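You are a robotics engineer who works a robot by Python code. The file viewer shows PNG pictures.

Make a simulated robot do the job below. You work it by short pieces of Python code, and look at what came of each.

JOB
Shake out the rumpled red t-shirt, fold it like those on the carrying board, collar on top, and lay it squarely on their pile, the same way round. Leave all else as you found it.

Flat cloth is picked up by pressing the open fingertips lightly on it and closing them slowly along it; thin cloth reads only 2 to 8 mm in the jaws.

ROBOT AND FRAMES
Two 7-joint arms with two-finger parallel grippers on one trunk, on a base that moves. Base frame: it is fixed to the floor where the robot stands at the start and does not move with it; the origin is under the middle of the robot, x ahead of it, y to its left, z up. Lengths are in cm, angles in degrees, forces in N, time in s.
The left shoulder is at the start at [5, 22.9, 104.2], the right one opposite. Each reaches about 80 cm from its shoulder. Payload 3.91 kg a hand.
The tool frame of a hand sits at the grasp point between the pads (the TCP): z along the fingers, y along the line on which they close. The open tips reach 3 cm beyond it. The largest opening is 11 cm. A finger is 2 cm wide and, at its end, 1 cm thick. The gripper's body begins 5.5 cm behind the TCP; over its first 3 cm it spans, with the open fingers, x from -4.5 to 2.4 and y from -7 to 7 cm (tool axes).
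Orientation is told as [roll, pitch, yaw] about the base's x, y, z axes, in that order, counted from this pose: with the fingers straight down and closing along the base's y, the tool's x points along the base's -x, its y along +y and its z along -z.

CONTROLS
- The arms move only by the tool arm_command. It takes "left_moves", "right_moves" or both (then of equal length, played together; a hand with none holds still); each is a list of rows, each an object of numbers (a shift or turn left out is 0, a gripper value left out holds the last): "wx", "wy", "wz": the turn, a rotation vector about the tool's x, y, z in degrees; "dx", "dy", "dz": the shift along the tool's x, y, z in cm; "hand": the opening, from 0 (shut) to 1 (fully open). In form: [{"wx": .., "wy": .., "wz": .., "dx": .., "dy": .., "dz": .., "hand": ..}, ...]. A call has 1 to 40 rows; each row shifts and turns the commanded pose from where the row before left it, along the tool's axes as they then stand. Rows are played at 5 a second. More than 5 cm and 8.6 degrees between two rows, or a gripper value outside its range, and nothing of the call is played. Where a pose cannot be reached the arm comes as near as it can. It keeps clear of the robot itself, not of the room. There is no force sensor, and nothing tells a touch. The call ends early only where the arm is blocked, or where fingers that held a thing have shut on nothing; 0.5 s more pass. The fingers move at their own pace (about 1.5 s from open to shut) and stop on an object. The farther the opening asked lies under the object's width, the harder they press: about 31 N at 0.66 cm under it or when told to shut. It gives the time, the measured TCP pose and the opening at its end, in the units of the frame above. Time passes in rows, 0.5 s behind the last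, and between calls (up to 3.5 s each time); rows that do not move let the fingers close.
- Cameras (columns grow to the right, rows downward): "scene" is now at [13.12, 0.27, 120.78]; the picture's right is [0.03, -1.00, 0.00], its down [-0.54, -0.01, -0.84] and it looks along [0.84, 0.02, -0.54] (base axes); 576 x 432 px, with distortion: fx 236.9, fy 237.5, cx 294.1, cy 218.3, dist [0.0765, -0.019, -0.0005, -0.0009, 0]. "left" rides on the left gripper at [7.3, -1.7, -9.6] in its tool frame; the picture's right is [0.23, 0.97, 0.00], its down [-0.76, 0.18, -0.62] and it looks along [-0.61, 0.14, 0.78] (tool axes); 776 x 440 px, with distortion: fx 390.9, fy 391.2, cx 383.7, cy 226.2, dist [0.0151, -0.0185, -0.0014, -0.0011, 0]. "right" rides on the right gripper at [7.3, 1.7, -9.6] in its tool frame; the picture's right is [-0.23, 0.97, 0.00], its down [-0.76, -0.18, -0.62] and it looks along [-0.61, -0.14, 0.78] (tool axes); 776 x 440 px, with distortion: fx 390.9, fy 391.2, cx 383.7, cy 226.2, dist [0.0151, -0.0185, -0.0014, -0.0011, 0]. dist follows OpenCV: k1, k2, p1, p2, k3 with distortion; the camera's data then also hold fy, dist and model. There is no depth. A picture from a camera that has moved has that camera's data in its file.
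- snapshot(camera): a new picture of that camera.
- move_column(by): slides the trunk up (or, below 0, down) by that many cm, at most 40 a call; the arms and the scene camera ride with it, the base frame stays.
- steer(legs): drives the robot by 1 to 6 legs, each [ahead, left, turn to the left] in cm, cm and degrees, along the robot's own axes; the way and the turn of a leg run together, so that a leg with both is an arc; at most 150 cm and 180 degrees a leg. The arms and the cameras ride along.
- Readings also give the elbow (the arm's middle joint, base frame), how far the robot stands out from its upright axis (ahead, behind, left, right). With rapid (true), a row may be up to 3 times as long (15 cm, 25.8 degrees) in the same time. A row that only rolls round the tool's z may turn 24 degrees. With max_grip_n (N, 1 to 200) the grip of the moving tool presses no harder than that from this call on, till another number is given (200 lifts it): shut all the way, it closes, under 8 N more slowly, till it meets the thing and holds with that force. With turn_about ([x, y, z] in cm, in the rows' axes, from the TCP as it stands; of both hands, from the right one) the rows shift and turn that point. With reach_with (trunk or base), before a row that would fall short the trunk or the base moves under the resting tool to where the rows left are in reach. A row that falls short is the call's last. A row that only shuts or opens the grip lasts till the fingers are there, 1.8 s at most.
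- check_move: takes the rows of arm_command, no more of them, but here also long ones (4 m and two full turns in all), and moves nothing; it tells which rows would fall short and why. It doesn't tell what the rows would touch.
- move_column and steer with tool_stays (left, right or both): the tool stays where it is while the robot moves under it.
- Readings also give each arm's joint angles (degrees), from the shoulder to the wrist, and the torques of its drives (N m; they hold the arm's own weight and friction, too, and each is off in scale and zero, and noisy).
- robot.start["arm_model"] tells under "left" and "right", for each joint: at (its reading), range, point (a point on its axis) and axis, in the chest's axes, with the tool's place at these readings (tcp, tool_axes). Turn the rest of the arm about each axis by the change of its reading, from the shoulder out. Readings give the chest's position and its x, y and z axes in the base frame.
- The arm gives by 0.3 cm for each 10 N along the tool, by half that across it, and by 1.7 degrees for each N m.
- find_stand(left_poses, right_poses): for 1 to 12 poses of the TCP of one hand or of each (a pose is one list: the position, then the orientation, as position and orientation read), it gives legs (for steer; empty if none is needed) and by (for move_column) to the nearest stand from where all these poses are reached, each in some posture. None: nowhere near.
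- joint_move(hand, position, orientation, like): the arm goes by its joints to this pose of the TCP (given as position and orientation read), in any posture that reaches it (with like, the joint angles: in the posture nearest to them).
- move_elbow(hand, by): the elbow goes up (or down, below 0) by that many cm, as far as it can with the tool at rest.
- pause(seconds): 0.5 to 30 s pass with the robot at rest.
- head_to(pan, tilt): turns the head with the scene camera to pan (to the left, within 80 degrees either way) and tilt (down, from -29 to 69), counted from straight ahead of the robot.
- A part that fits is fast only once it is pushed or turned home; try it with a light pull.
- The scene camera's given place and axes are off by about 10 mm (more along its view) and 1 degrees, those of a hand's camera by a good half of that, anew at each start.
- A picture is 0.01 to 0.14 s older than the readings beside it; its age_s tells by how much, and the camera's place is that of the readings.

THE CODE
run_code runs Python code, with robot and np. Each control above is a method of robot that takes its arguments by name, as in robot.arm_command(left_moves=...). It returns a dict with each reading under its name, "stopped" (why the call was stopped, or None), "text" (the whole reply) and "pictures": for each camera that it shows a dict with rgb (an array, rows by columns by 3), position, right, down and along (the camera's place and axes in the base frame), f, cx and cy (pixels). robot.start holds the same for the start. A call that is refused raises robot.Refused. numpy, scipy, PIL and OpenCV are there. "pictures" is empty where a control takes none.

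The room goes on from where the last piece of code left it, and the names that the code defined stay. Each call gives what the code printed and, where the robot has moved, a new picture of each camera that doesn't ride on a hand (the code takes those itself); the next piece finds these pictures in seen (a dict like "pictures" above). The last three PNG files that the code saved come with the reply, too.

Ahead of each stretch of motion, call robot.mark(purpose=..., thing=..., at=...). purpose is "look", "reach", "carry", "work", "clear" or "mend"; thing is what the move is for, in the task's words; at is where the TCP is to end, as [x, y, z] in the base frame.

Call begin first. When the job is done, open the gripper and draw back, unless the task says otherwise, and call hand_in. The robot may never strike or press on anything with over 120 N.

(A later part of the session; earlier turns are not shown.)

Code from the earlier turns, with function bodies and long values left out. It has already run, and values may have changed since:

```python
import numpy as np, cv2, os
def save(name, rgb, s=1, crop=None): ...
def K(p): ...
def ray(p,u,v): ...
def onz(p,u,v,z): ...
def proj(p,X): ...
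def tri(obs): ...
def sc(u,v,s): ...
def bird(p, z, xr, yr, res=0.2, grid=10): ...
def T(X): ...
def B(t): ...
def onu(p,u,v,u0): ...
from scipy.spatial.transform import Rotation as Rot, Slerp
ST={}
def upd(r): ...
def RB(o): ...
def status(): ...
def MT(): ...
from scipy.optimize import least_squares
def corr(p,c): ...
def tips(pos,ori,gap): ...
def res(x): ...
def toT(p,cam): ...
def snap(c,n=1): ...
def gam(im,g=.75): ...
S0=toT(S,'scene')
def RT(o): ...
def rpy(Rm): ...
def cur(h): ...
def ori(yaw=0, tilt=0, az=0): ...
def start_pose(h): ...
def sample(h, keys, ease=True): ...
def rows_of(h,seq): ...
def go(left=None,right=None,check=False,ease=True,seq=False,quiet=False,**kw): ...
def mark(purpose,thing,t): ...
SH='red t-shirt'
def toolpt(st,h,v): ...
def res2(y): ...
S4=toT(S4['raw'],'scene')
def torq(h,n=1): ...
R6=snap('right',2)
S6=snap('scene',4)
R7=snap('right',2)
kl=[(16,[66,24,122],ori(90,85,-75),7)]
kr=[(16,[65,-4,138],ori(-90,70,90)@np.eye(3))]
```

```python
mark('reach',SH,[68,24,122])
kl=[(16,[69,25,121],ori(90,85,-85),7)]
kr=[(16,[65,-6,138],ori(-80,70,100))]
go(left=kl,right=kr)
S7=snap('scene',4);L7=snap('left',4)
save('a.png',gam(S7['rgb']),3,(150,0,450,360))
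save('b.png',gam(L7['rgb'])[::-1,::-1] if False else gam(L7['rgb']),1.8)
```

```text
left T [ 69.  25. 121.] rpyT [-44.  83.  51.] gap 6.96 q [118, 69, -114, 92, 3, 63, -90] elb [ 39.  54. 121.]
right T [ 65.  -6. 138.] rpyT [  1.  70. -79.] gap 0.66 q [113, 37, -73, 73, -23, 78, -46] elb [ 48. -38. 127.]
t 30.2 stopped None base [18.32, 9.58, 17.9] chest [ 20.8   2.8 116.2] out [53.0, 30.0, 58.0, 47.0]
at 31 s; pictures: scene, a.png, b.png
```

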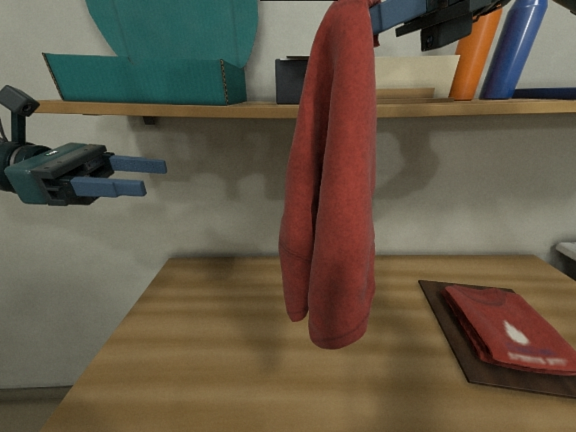

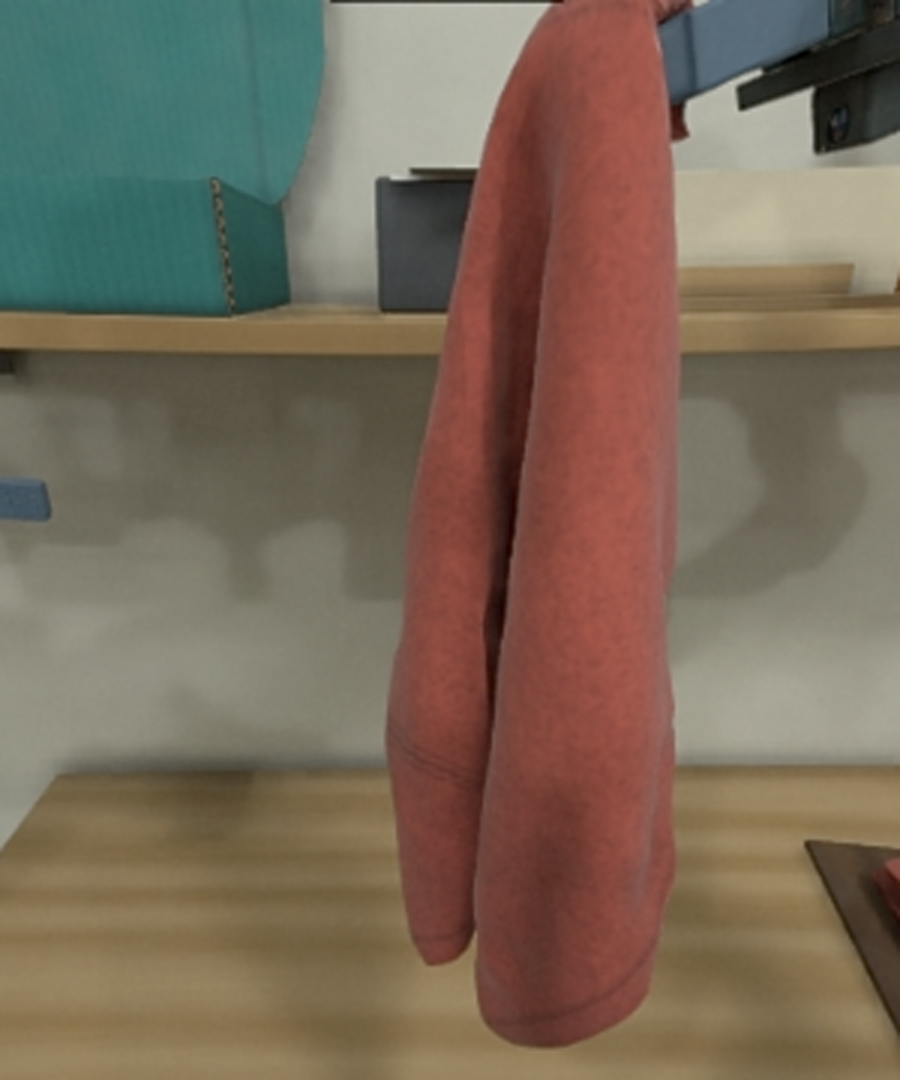

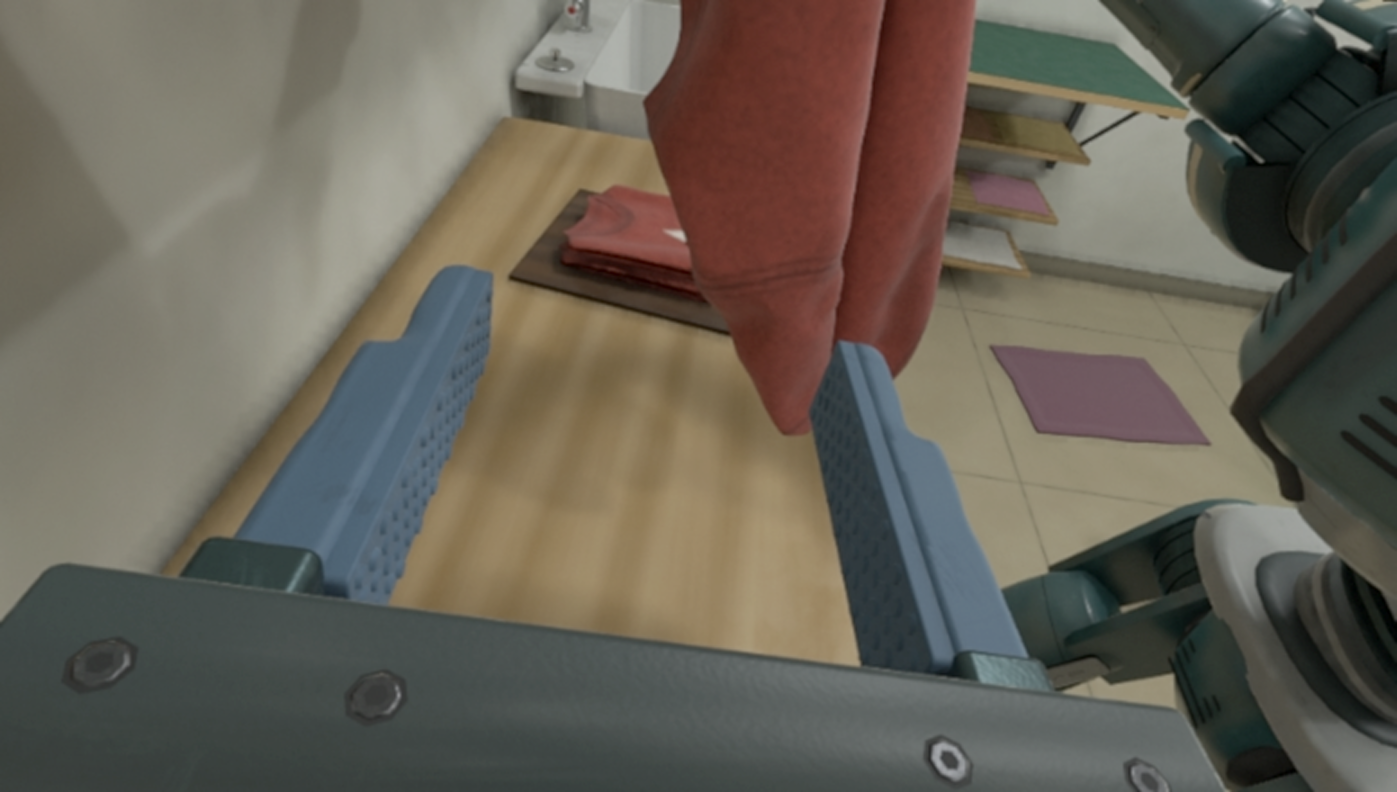

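```python
L7=snap('left',8);S7=snap('scene',6);R7=snap('right',3)
def enh(im,k=2.2):
    g=im.astype(float);m=cv2.GaussianBlur(g,(0,0),12);return np.clip(gam(np.clip(m,0,255).astype('u1')).astype(float)+k*(g-m),0,255).astype('u1')
save('a.png',enh(L7['rgb']),4,(330,0,570,260))
save('b.png',enh(S7['rgb']),3.2,(250,0,410,360))
save('c.png',gam(R7['rgb']),1.5)
def scc(u,v,s,x0=0,y0=0): return ((u+.5)/s-.5+x0,(v+.5)/s-.5+y0)
print('sleeve tip',tri([(L7,*scc(795,433,1.8)),(S7,*scc(440,963,3,150))]))
print('seam far',tri([(L7,*scc(697,283,1.8)),(S7,*scc(388,728,3,150))]))
print('seam near',tri([(L7,*scc(840,262,1.8)),(S7,*scc(485,780,3,150))]))
o,d=ray(L7,*scc(697,283,1.8))
for t in range(30,55,3): X=o+d*t;print(X.round(1),((proj(S7,X)[0]-[150,0])*3).round())
o,d=ray(L7,*scc(645,97,1.8))
for t in range(30,55,3): X=o+d*t;print(X.round(1),((proj(S7,X)[0]-[150,0])*3).round())
```

```text
sleeve tip (array([60.92,  1.41, 99.35]), [0.1, 0.1])
seam far (array([ 68.44,   3.97, 110.15]), [0.69, 0.69])
seam near (array([ 61.36,  -0.55, 110.98]), [0.15, 0.15])
[ 68.8   8.6 113.8] [307. 657.]
[ 68.8   6.1 112.2] [355. 682.]
[ 68.8   3.5 110.6] [400. 706.]
[ 68.8   1.  108.9] [444. 730.]
[ 68.8  -1.5 107.3] [486. 753.]
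[ 68.7  -4.  105.7] [527. 775.]
[ 68.7  -6.5 104.1] [566. 796.]
[ 68.7  -9.1 102.4] [605. 817.]
[ 68.7 -11.6 100.8] [642. 837.]
[ 72.    5.7 119.9] [358. 531.]
[ 72.3   2.9 118.9] [409. 547.]
[7.260e+01 1.000e-01 1.179e+02] [459. 562.]
[ 72.9  -2.7 116.8] [506. 576.]
[ 73.2  -5.5 115.8] [552. 590.]
[ 73.6  -8.3 114.8] [596. 603.]
[ 73.9 -11.1 113.8] [639. 616.]
[ 74.2 -13.9 112.8] [681. 628.]
[ 74.5 -16.7 111.7] [721. 641.]
at 31 s; pictures: a.png, b.png, c.png
```

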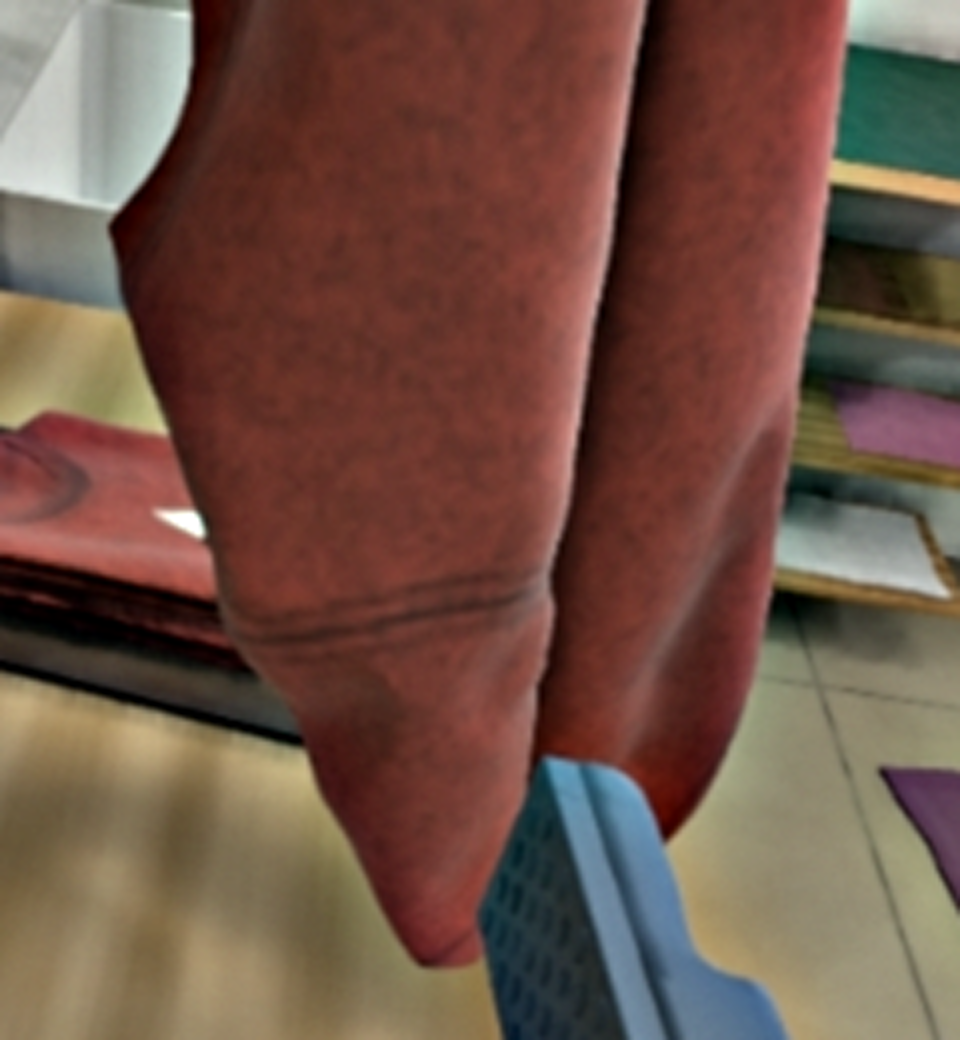

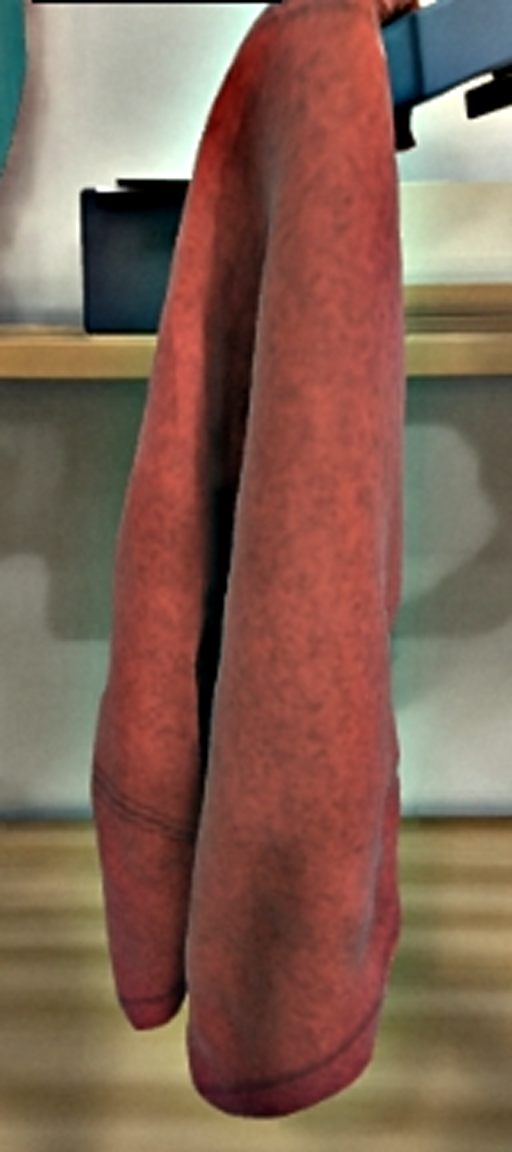

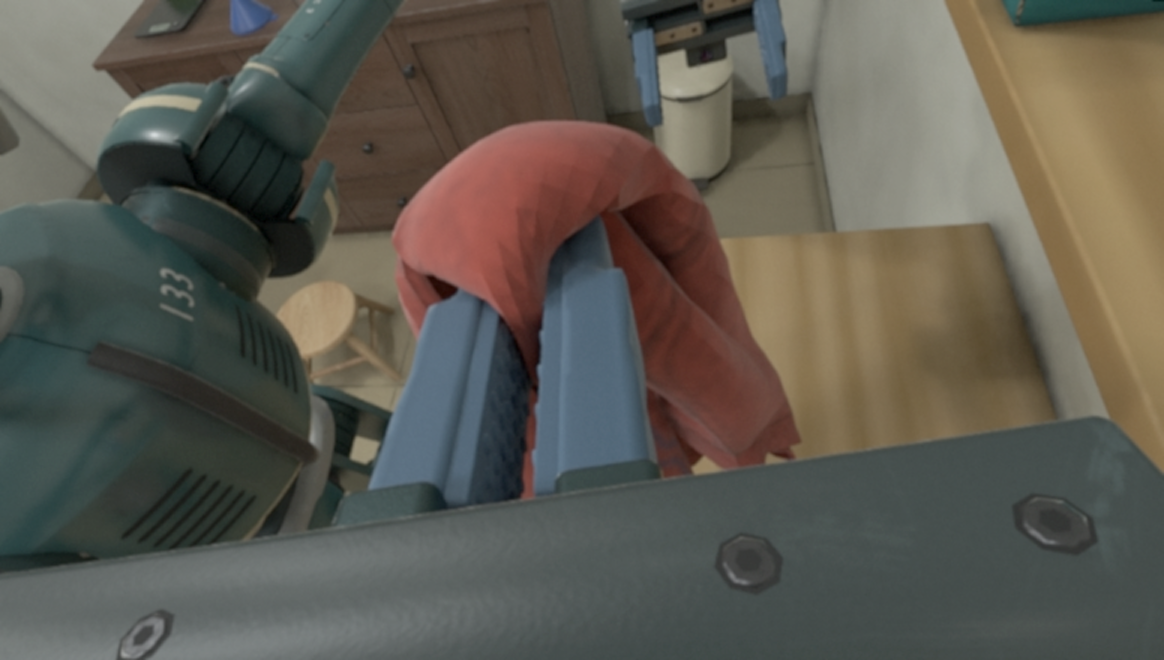

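```python
kr=[(18,[64,-3,137],ori(15,58,28))]
kl=[(18,[62,19,127],ori(95,85,-85),7)]
go(left=kl,right=kr,check=True)
# shelf measurement: box corner on the shelf, from two scene pictures and the right hand camera
R7a=R7
print('shelf front low edge', [ (lambda o,d:(o+d*(84-o[0])/d[0]).round(1))(*ray(p,*sc(u,v,2.5))) for p,u,v in [(S6,600,296),(S6,1100,292),(S4,600,81),(S0,600,42),(S0,300,28)]])
o,d=ray(R7,*sc(955,20,1.5));print([(o+d*(z-o[2])/d[2]).round(1) for z in (128,130,131)])
o,d=ray(R7,*sc(1105,415,1.5));print([(o+d*(z-o[2])/d[2]).round(1) for z in (128,130,131)])
o,d=ray(L7,*sc(1005,590,1.8));print('knee',[(o+d*(w-o[1])/d[1]).round(1) for w in (12,8,3,-3)])
```

```text
18 {'left_moves': (np.float64(0.8), np.float64(0.3)), 'right_moves': (np.float64(0.2), np.float64(7.7))} every row is in reach
shelf front low edge [array([ 84. ,  11.8, 127.6]), array([ 84. , -26.3, 127.6]), array([ 84. ,  10.4, 127.7]), array([ 84. , -14.8, 127.7]), array([ 84. ,   8.7, 127.1])]
[array([ 80. ,  16.8, 128. ]), array([ 78.7,  13.8, 130. ]), array([ 78.1,  12.3, 131. ])]
[array([ 79.8,  -3.3, 128. ]), array([ 78.5,  -4.2, 130. ]), array([ 77.9,  -4.6, 131. ])]
knee [array([ 50.5,  12. , 101. ]), array([47.1,  8. , 95.7]), array([42.9,  3. , 89. ]), array([37.8, -3. , 81. ])]
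at 31 s; pictures: scene
```

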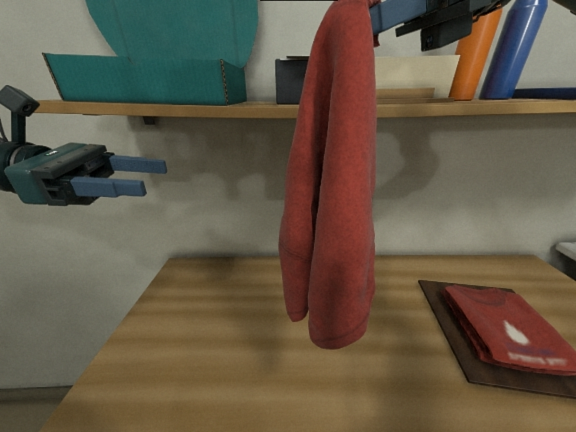

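```python
save('a.png',gam(L7['rgb'],.6),4,(520,220,776,440))
save('b.png',gam(R7['rgb'],.6),5,(140,170,320,380))
print(L7['position'],R7['position'])
for p in (L7,R7):
    print(proj(p,[[20.8,2.8,z] for z in (116,100,80,60,40,20,0)]).round().tolist())
    print(proj(p,[[50.2,2.8,z] for z in (100,80,60,40,20,0)]).round().tolist())
```

```text
[ 68.98367616  33.79797704 130.0818704 ] [ 68.06483725 -11.59471928 147.04988211]
[[917.0, 196.0], [786.0, 303.0], [675.0, 383.0], [605.0, 432.0], [556.0, 465.0], [522.0, 490.0], [495.0, 508.0]]
[[538.0, 262.0], [482.0, 352.0], [447.0, 407.0], [424.0, 445.0], [407.0, 472.0], [394.0, 493.0]]
[[34.0, 268.0], [138.0, 315.0], [215.0, 349.0], [264.0, 370.0], [297.0, 385.0], [321.0, 396.0], [340.0, 404.0]]
[[330.0, 320.0], [367.0, 356.0], [389.0, 377.0], [403.0, 392.0], [414.0, 402.0], [421.0, 410.0]]
at 31 s; pictures: a.png, b.png
```

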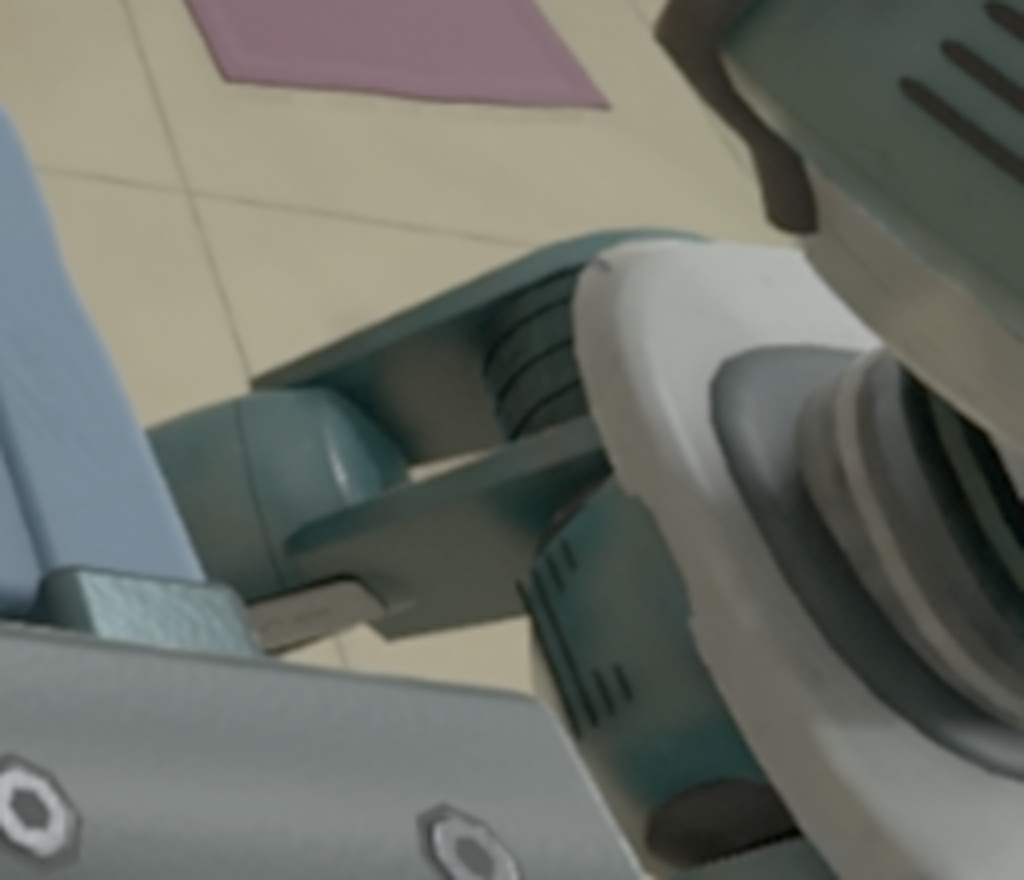

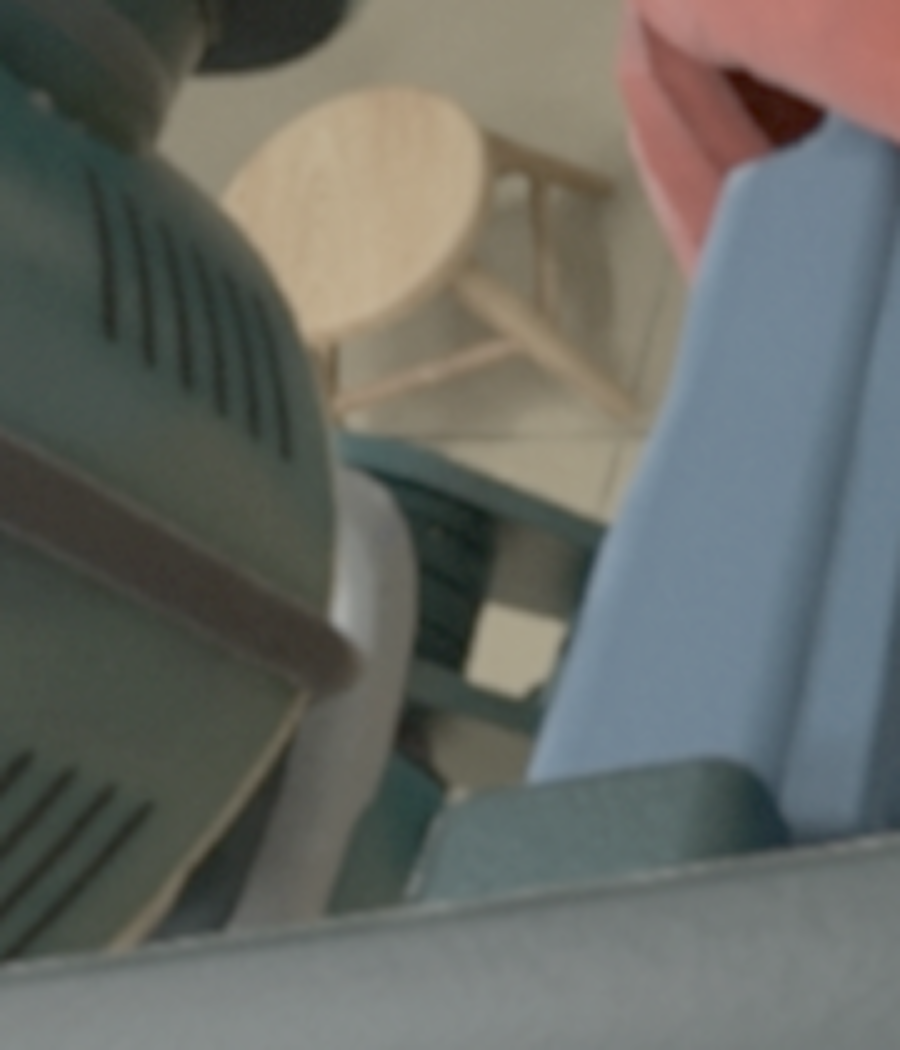

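```python
mark('reach',SH+' (shoulder)',[62,19,127])
go(left=kl,right=kr)
S8=snap('scene',4);L8=snap('left',4);R8=snap('right',2)
save('a.png',enh(S8['rgb'],1.6),3,(150,0,450,400))
save('b.png',enh(L8['rgb'],1.6),1.8)
save('c.png',gam(R8['rgb']),1.2)
```

```text
left T [ 62.  19. 127.] rpyT [-5. 85. 90.] gap 6.96 q [128, 73, -110, 110, -1, 49, -71] elb [ 36.  54. 122.]
right T [ 64.   -2.9 137. ] rpyT [ 19. -56.   5.] gap 0.63 q [132, 35, -78, 104, -89, 75, -118] elb [ 44. -37. 134.]
t 34.7 stopped None base [18.32, 9.58, 17.9] chest [ 20.8   2.9 116.2] out [46.0, 30.0, 59.0, 45.0]
at 39 s; pictures: scene, a.png, b.png, c.png
```

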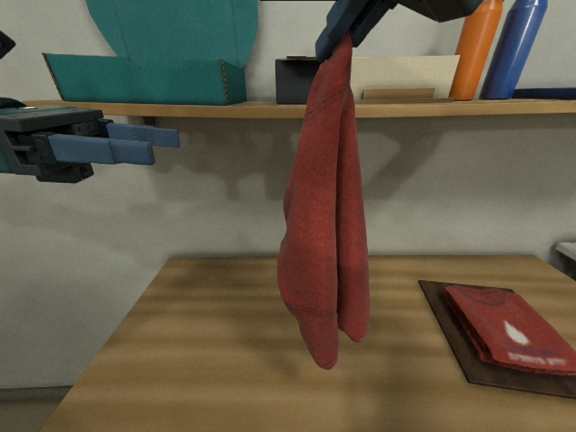

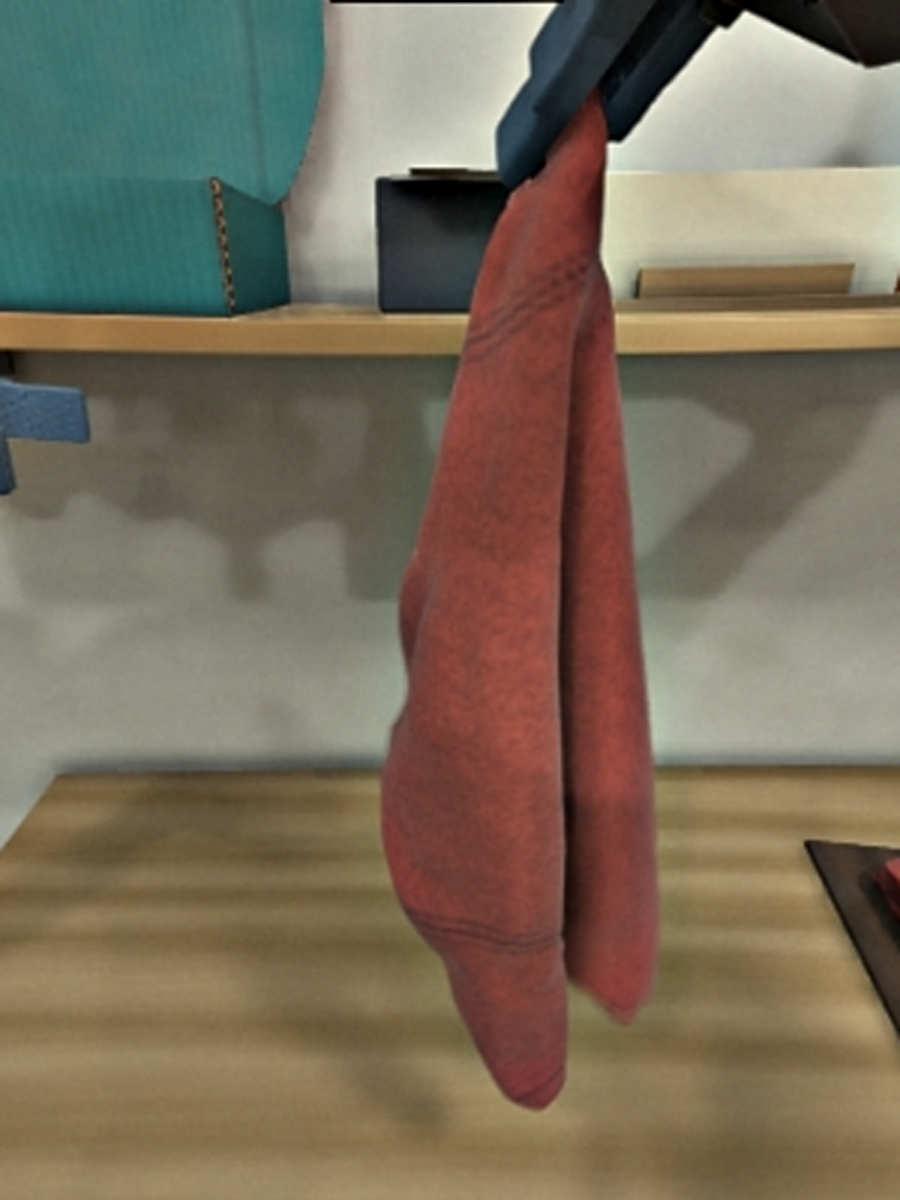

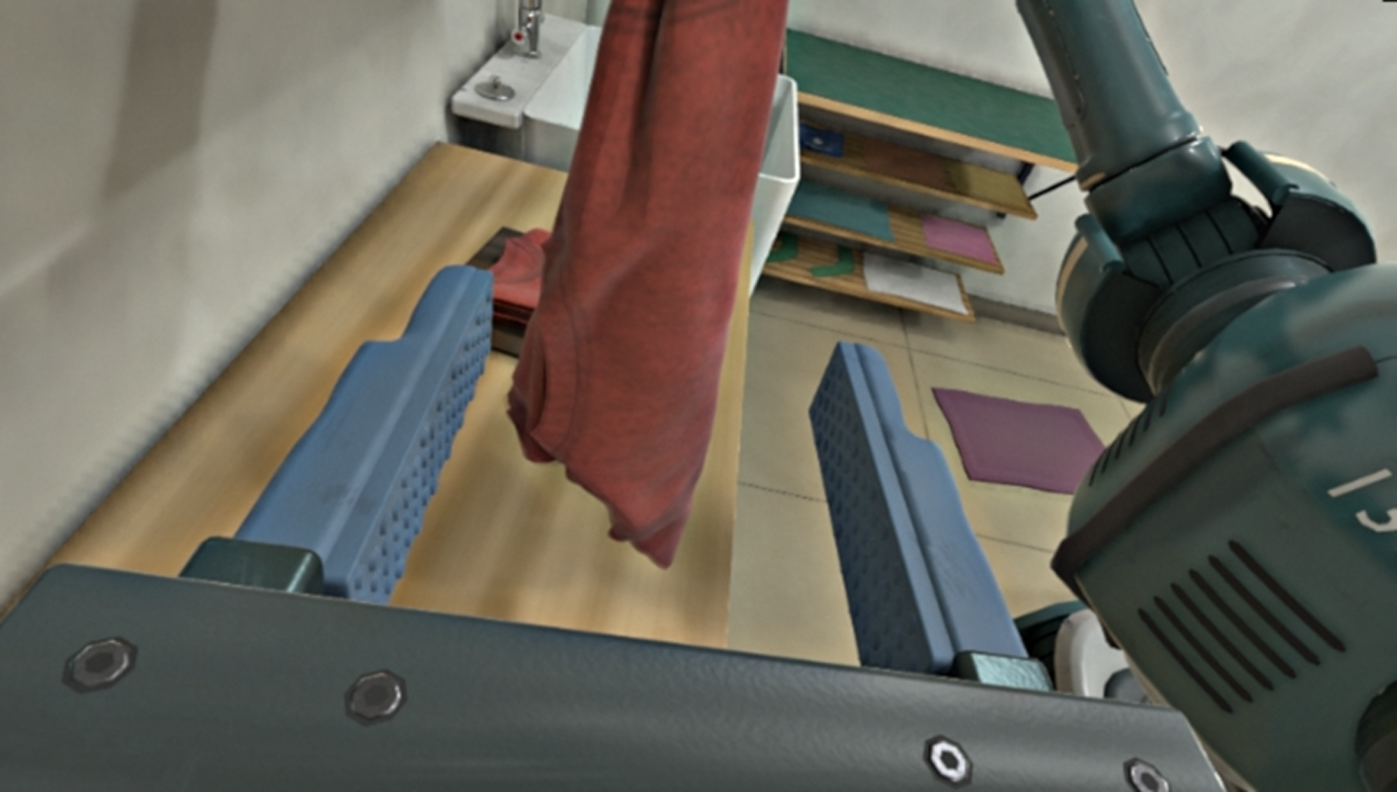

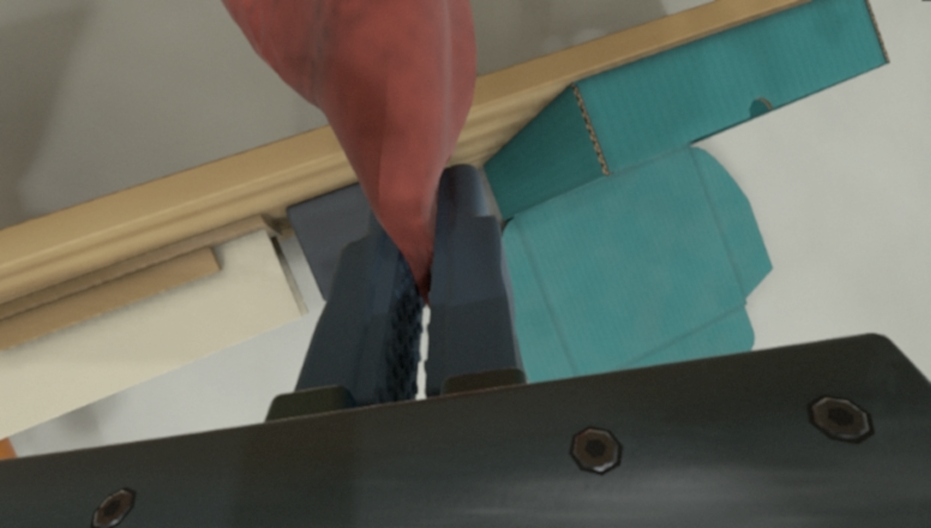

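```python
def epi(pa,ua,va,pb,ts,s=1,off=(0,0)):
    o,d=ray(pa,ua,va)
    for t in ts: X=o+d*t;print('  ',X.round(1),((proj(pb,X)[0]-off)*s).round())
for n,a in [('edge top',(605,15)),('edge mid',(580,140)),('collarA',(545,275)),('collarB',(508,405)),('wrinkle',(660,20)),('near',(785,20)),('shB',(612,530))]:
    print(n);epi(L8,*scc(*a,1.8),S8,np.arange(26,38,2) if n!='shB' else np.arange(36,46,2),3,(150,0))
print('B tip',tri([(L8,*scc(665,568,1.8)),(S8,*scc(540,1108,3,150))]))
# arm model
AM=robot.start['arm_model']
def fk(h,q):
    m=AM[h];Rm=np.eye(3);t=np.zeros(3);pts=[];axs=[]
    for i in range(7):
        a=np.array(m['axis'][i]);a/=np.linalg.norm(a);p=np.array(m['point'][i]);pts.append(Rm@p+t);axs.append(Rm@a)
        Ri=Rot.from_rotvec(a*np.radians(q[i]-m['at'][i])).as_matrix()
        t=Rm@(p-Ri@p)+t;Rm=Rm@Ri
    return Rm@np.array(m['tcp'])+t,Rm@np.array(m['tool_axes']).T,np.array(pts),np.array(axs)
def chest(): return T(ST['chest position']),MT().T@np.array(ST['chest axes']).T
def fkT(h,q,ch=None):
    c,A=ch or chest();p,Rm,pts,axs=fk(h,q);return c+A@p,A@Rm,pts@A.T+c,axs@A.T
def ik(h,p,Rm,q0=None,ch=None,wq=0.01):
    q0=np.array(ST[h+'_joint angles'] if q0 is None else q0,float);rg=np.array(AM[h]['range'])
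    def f(q):
        pp,RR,_,_=fkT(h,q,ch);return np.r_[pp-p,np.degrees(Rot.from_matrix(RR@Rm.T).as_rotvec())*.3,(q-q0)*wq]
    s=least_squares(f,np.clip(q0,rg[:,0]+1.1,rg[:,1]-1.1),bounds=(rg[:,0]+1,rg[:,1]-1));return s.x,np.linalg.norm(s.fun[:6])
for h in('left','right'): print(fkT(h,ST[h+'_joint angles'])[0].round(1),cur(h)[0].round(1),np.abs(fkT(h,ST[h+'_joint angles'])[1]-cur(h)[1]).max())
for o in [(55,58,68),(60,45,50),(70,40,45),(75,58,88)]:
    q,e=ik('right',np.array([60,0,132.]),ori(*o));print(o,q.round(),round(e,2))
for o in [(70,85,-110),(55,85,-125),(40,85,-140)]:
    q,e=ik('left',np.array([61,4,121.]),ori(*o));print(o,q.round(),round(e,2))
```

```text
edge top
   [ 66.5   3.  129.2] [402. 356.]
   [ 66.8   1.1 128.6] [448. 369.]
   [ 67.1  -0.8 128.1] [491. 381.]
   [ 67.4  -2.7 127.6] [534. 393.]
   [ 67.7  -4.6 127.1] [575. 404.]
   [ 68.   -6.5 126.6] [614. 414.]
edge mid
   [ 66.6   4.3 125.5] [375. 446.]
   [ 66.9   2.5 124.7] [416. 463.]
   [ 67.3   0.7 123.9] [455. 479.]
   [ 67.6  -1.1 123.1] [492. 494.]
   [ 67.9  -2.9 122.3] [528. 508.]
   [ 68.2  -4.7 121.5] [563. 522.]
collarA
   [ 66.9   6.7 121.4] [329. 534.]
   [ 67.2   5.  120.3] [365. 554.]
   [ 67.6   3.4 119.2] [399. 573.]
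   [ 67.9   1.8 118.1] [432. 591.]
   [6.82e+01 1.00e-01 1.17e+02] [463. 608.]
   [ 68.6  -1.5 115.9] [492. 624.]
collarB
   [ 67.1   9.8 117.7] [272. 604.]
   [ 67.5   8.4 116.4] [304. 626.]
   [ 67.8   7.  115. ] [333. 646.]
   [ 68.2   5.6 113.6] [361. 666.]
   [ 68.5   4.2 112.2] [388. 685.]
   [ 68.9   2.8 110.8] [413. 703.]
wrinkle
   [ 64.8   2.8 129.4] [408. 355.]
   [ 65.    0.8 128.9] [457. 368.]
   [ 65.1  -1.1 128.4] [504. 381.]
   [ 65.3  -3.  127.9] [550. 393.]
   [ 65.5  -5.  127.4] [594. 405.]
   [ 65.7  -6.9 126.9] [638. 416.]
near
   [ 60.9   2.5 130.3] [415. 337.]
   [ 60.8   0.5 129.9] [472. 351.]
   [ 60.6  -1.4 129.4] [529. 365.]
   [ 60.5  -3.4 129. ] [585. 379.]
   [ 60.4  -5.3 128.6] [641. 392.]
   [ 60.3  -7.3 128.2] [696. 405.]
shB
   [ 62.5   6.1 107.2] [349. 830.]
   [ 62.5   4.9 105.6] [373. 853.]
   [ 62.5   3.7 104. ] [397. 876.]
   [ 62.5   2.5 102.4] [420. 897.]
   [ 62.5   1.3 100.8] [442. 918.]
B tip (array([57.98, -3.89, 91.1 ]), [0.24, 0.24])
[ 62.  19. 127.] [ 62.  19. 127.] 0.0016654623624229176
[ 64.   -2.9 136.9] [ 64.   -2.9 137. ] 0.00115735834470021
(55, 58, 68) [ 111.   40.  -63.  108.  -69.   64. -156.] 0.03
(60, 45, 50) [ 122.   34.  -70.  105.  -74.   77. -159.] 0.02
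(70, 40, 45) [ 124.   30.  -71.  102.  -74.   83. -170.] 0.03
(75, 58, 88) [  86.   19.  -29.   98.  -76.   92. -171.] 0.16
(70, 85, -110) [ 108.   45. -102.  102.    8.   54.  -88.] 0.02
(55, 85, -125) [ 106.   37. -101.   89.    8.   73.  -90.] 0.03
(40, 85, -140) [ 104.   28. -100.   77.    8.   91.  -91.] 0.05
at 39 s; pictures: none, as the robot has not moved
```

```python
kr=[(9,[56,0,131],ori(65,55,75))]
kl=[(9,[61,16,121.5],ori(63,88,-117),6)]
r=go(left=kl,right=kr,check=True)
if 'every row is in reach' in r['text']:
    mark('reach',SH+' (shoulder)',[61,16,121.5])
    go(left=kl,right=kr)
    S8=snap('scene',4);L8=snap('left',4)
    save('a.png',enh(S8['rgb'],1.6),2.8,(150,0,450,432))
    save('b.png',enh(L8['rgb'],1.6),1.8)
```

```text
9 {'left_moves': (np.float64(0.9), np.float64(3.6)), 'right_moves': (np.float64(1.5), np.float64(5.4))} every row is in reach
left T [ 60.9  16.1 121.5] rpyT [ 2. 89. 65.] gap 6.06 q [112, 57, -109, 95, 10, 78, -91] elb [ 45.  50. 122.]
right T [ 56.   0. 131.] rpyT [ 14. -54.  58.] gap 0.63 q [111, 42, -62, 112, -62, 65, -163] elb [ 47. -40. 126.]
t 41.1 stopped None base [18.32, 9.58, 17.9] chest [ 20.8   2.9 116.2] out [52.0, 30.0, 55.0, 49.0]
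at 45 s; pictures: scene, a.png, b.png
```

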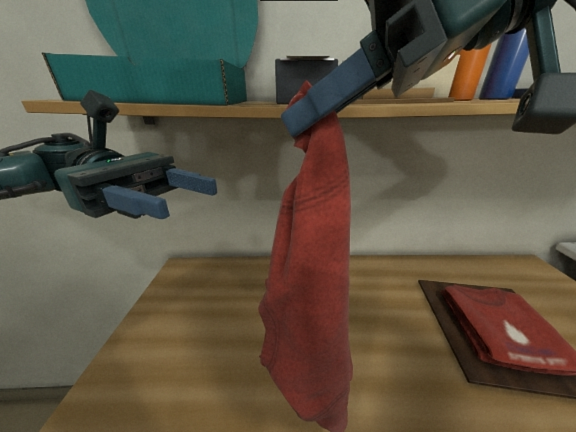

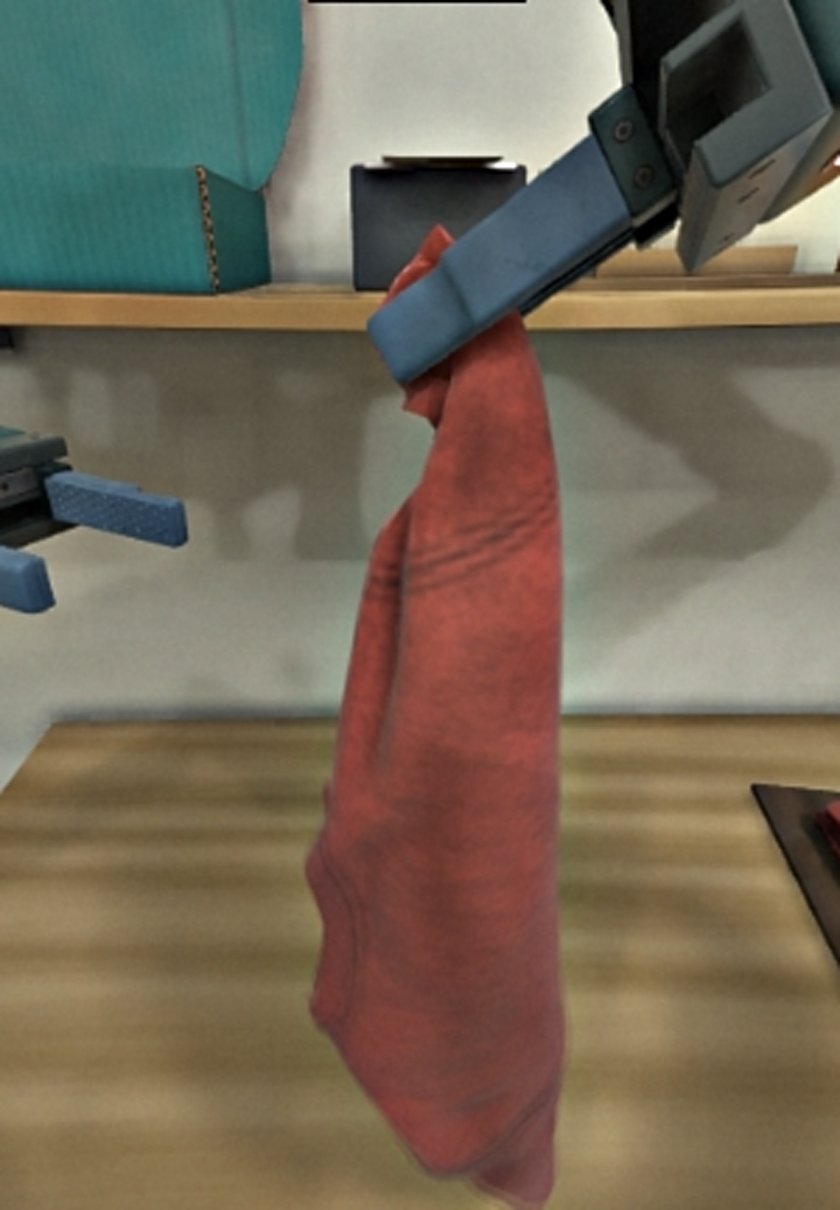

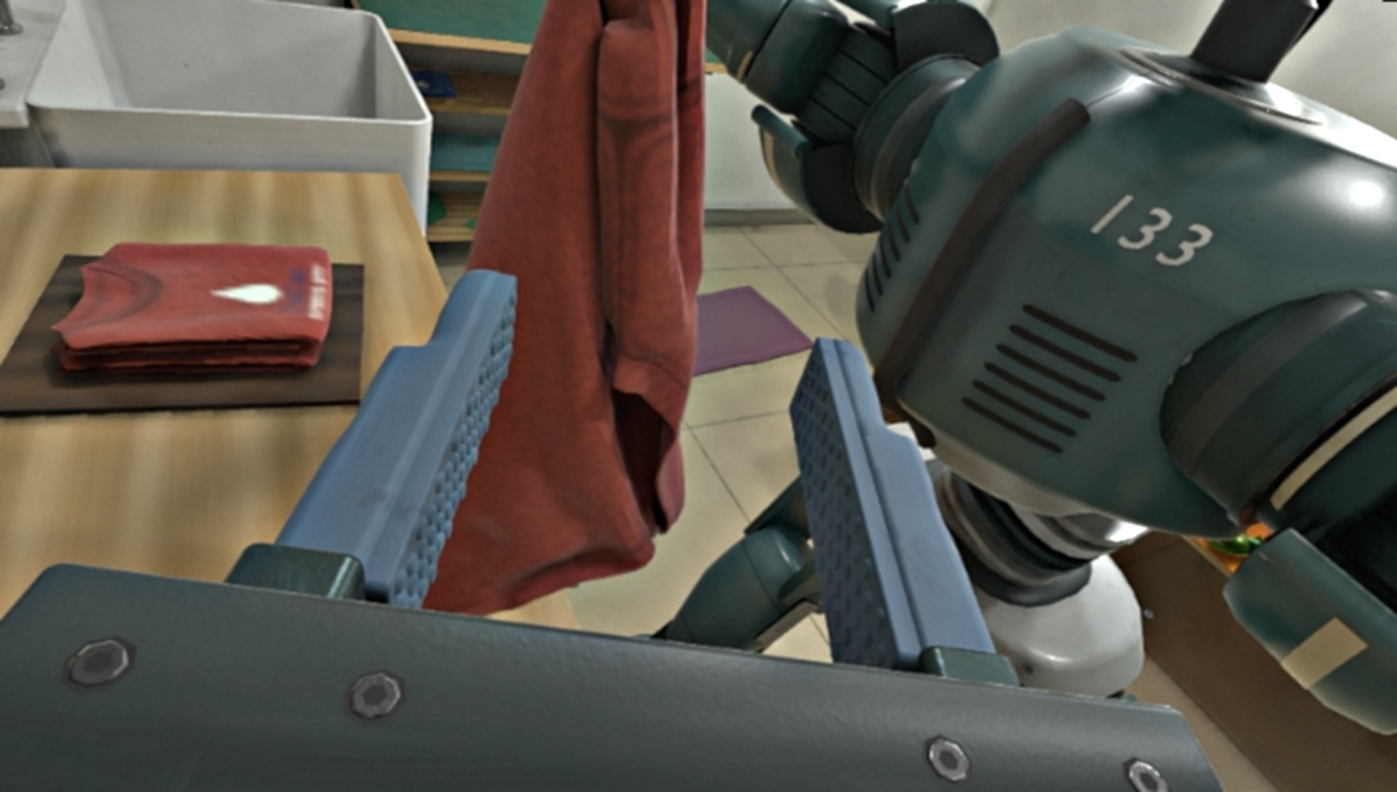

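```python
print('seam',tri([(L8,*scc(635,112,1.8)),(S8,*scc(368,582,2.8,150))]))
print('collar',tri([(L8,*scc(645,397,1.8)),(S8,*scc(306,870,2.8,150))]))
print('collarB',tri([(L8,*scc(657,533,1.8)),(S8,*scc(310,1010,2.8,150))]))
for n,a in [('ridge',(637,200)),('ridgeL',(600,200)),('ridgeR',(675,200)),('outer',(703,200))]:
    print(n);epi(L8,*scc(*a,1.8),S8,np.arange(22,31,1.5),2.8,(150,0))
save('a.png',enh(L8['rgb'],2.5),4,(260,0,430,320))
```

```text
seam (array([ 56.11,   3.09, 122.28]), [0.43, 0.43])
collar (array([ 53.63,   5.1 , 111.2 ]), [1.11, 1.11])
collarB (array([ 52.29,   5.79, 103.56]), [0.35, 0.35])
ridge
   [ 57.1   5.8 121.1] [301. 588.]
   [ 56.5   4.6 120.5] [333. 609.]
   [ 55.9   3.4 119.9] [365. 631.]
   [ 55.3   2.2 119.3] [398. 653.]
   [ 54.6   1.  118.7] [432. 676.]
   [ 54.   -0.3 118.1] [466. 699.]
ridgeL
   [ 58.2   5.5 120.9] [314. 581.]
   [ 57.6   4.2 120.3] [346. 601.]
   [ 57.    3.  119.7] [377. 622.]
   [ 56.5   1.7 119.1] [410. 642.]
   [ 55.9   0.5 118.4] [442. 663.]
   [ 55.3  -0.8 117.8] [475. 684.]
ridgeR
   [ 56.1   6.3 121.3] [286. 594.]
   [ 55.4   5.1 120.8] [317. 617.]
   [ 54.7   3.9 120.2] [350. 641.]
   [ 54.    2.7 119.6] [383. 665.]
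   [ 53.3   1.5 119. ] [418. 689.]
   [ 52.6   0.3 118.4] [453. 715.]
outer
   [ 55.4   6.6 121.5] [272. 599.]
   [ 54.6   5.5 121. ] [304. 623.]
   [ 53.9   4.3 120.4] [337. 647.]
   [ 53.1   3.1 119.8] [370. 673.]
   [ 52.4   2.  119.3] [405. 700.]
   [ 51.7   0.8 118.7] [441. 727.]
at 45 s; pictures: a.png
```

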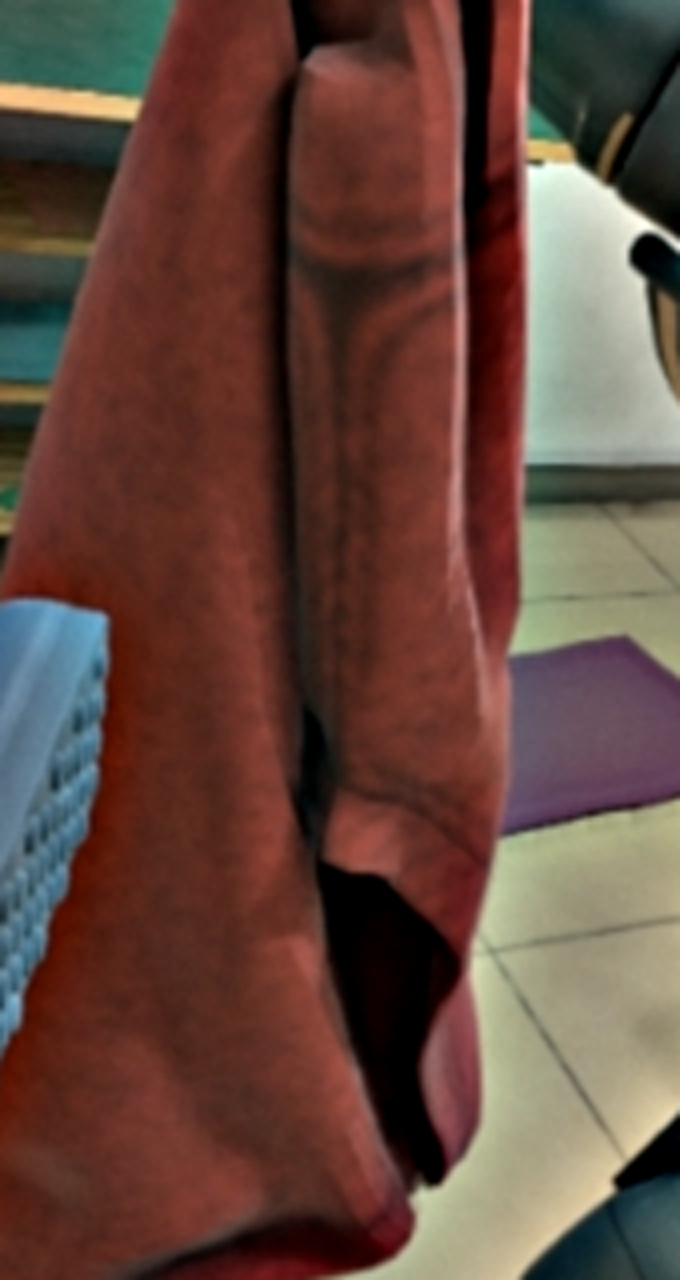

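```python
mark('reach',SH+' (shoulder)',[56.0,3.9,120.4])
go(left=[(3,[58.6,9.0,120.5],ori(63,88,-117),4.2),(4,[56.0,3.9,120.4])])
S9=snap('scene',3);L9=snap('left',3)
save('a.png',enh(S9['rgb'],1.6),2.8,(150,0,450,432))
save('b.png',enh(L9['rgb'],1.6),1.8)
```

```text
left T [ 56.    3.9 120.3] rpyT [ 8. 88. 71.] gap 4.23 q [110, 46, -106, 109, 14, 56, -95] elb [ 49.  46. 124.]
right T [ 56.  -0. 131.] rpyT [ 14. -54.  58.] gap 0.63 q [111, 42, -63, 112, -62, 64, -163] elb [ 47. -40. 126.]
t 47.3 stopped None base [18.32, 9.58, 17.9] chest [ 20.8   2.9 116.3] out [48.0, 30.0, 51.0, 49.0]
at 49 s; pictures: scene, a.png, b.png
```

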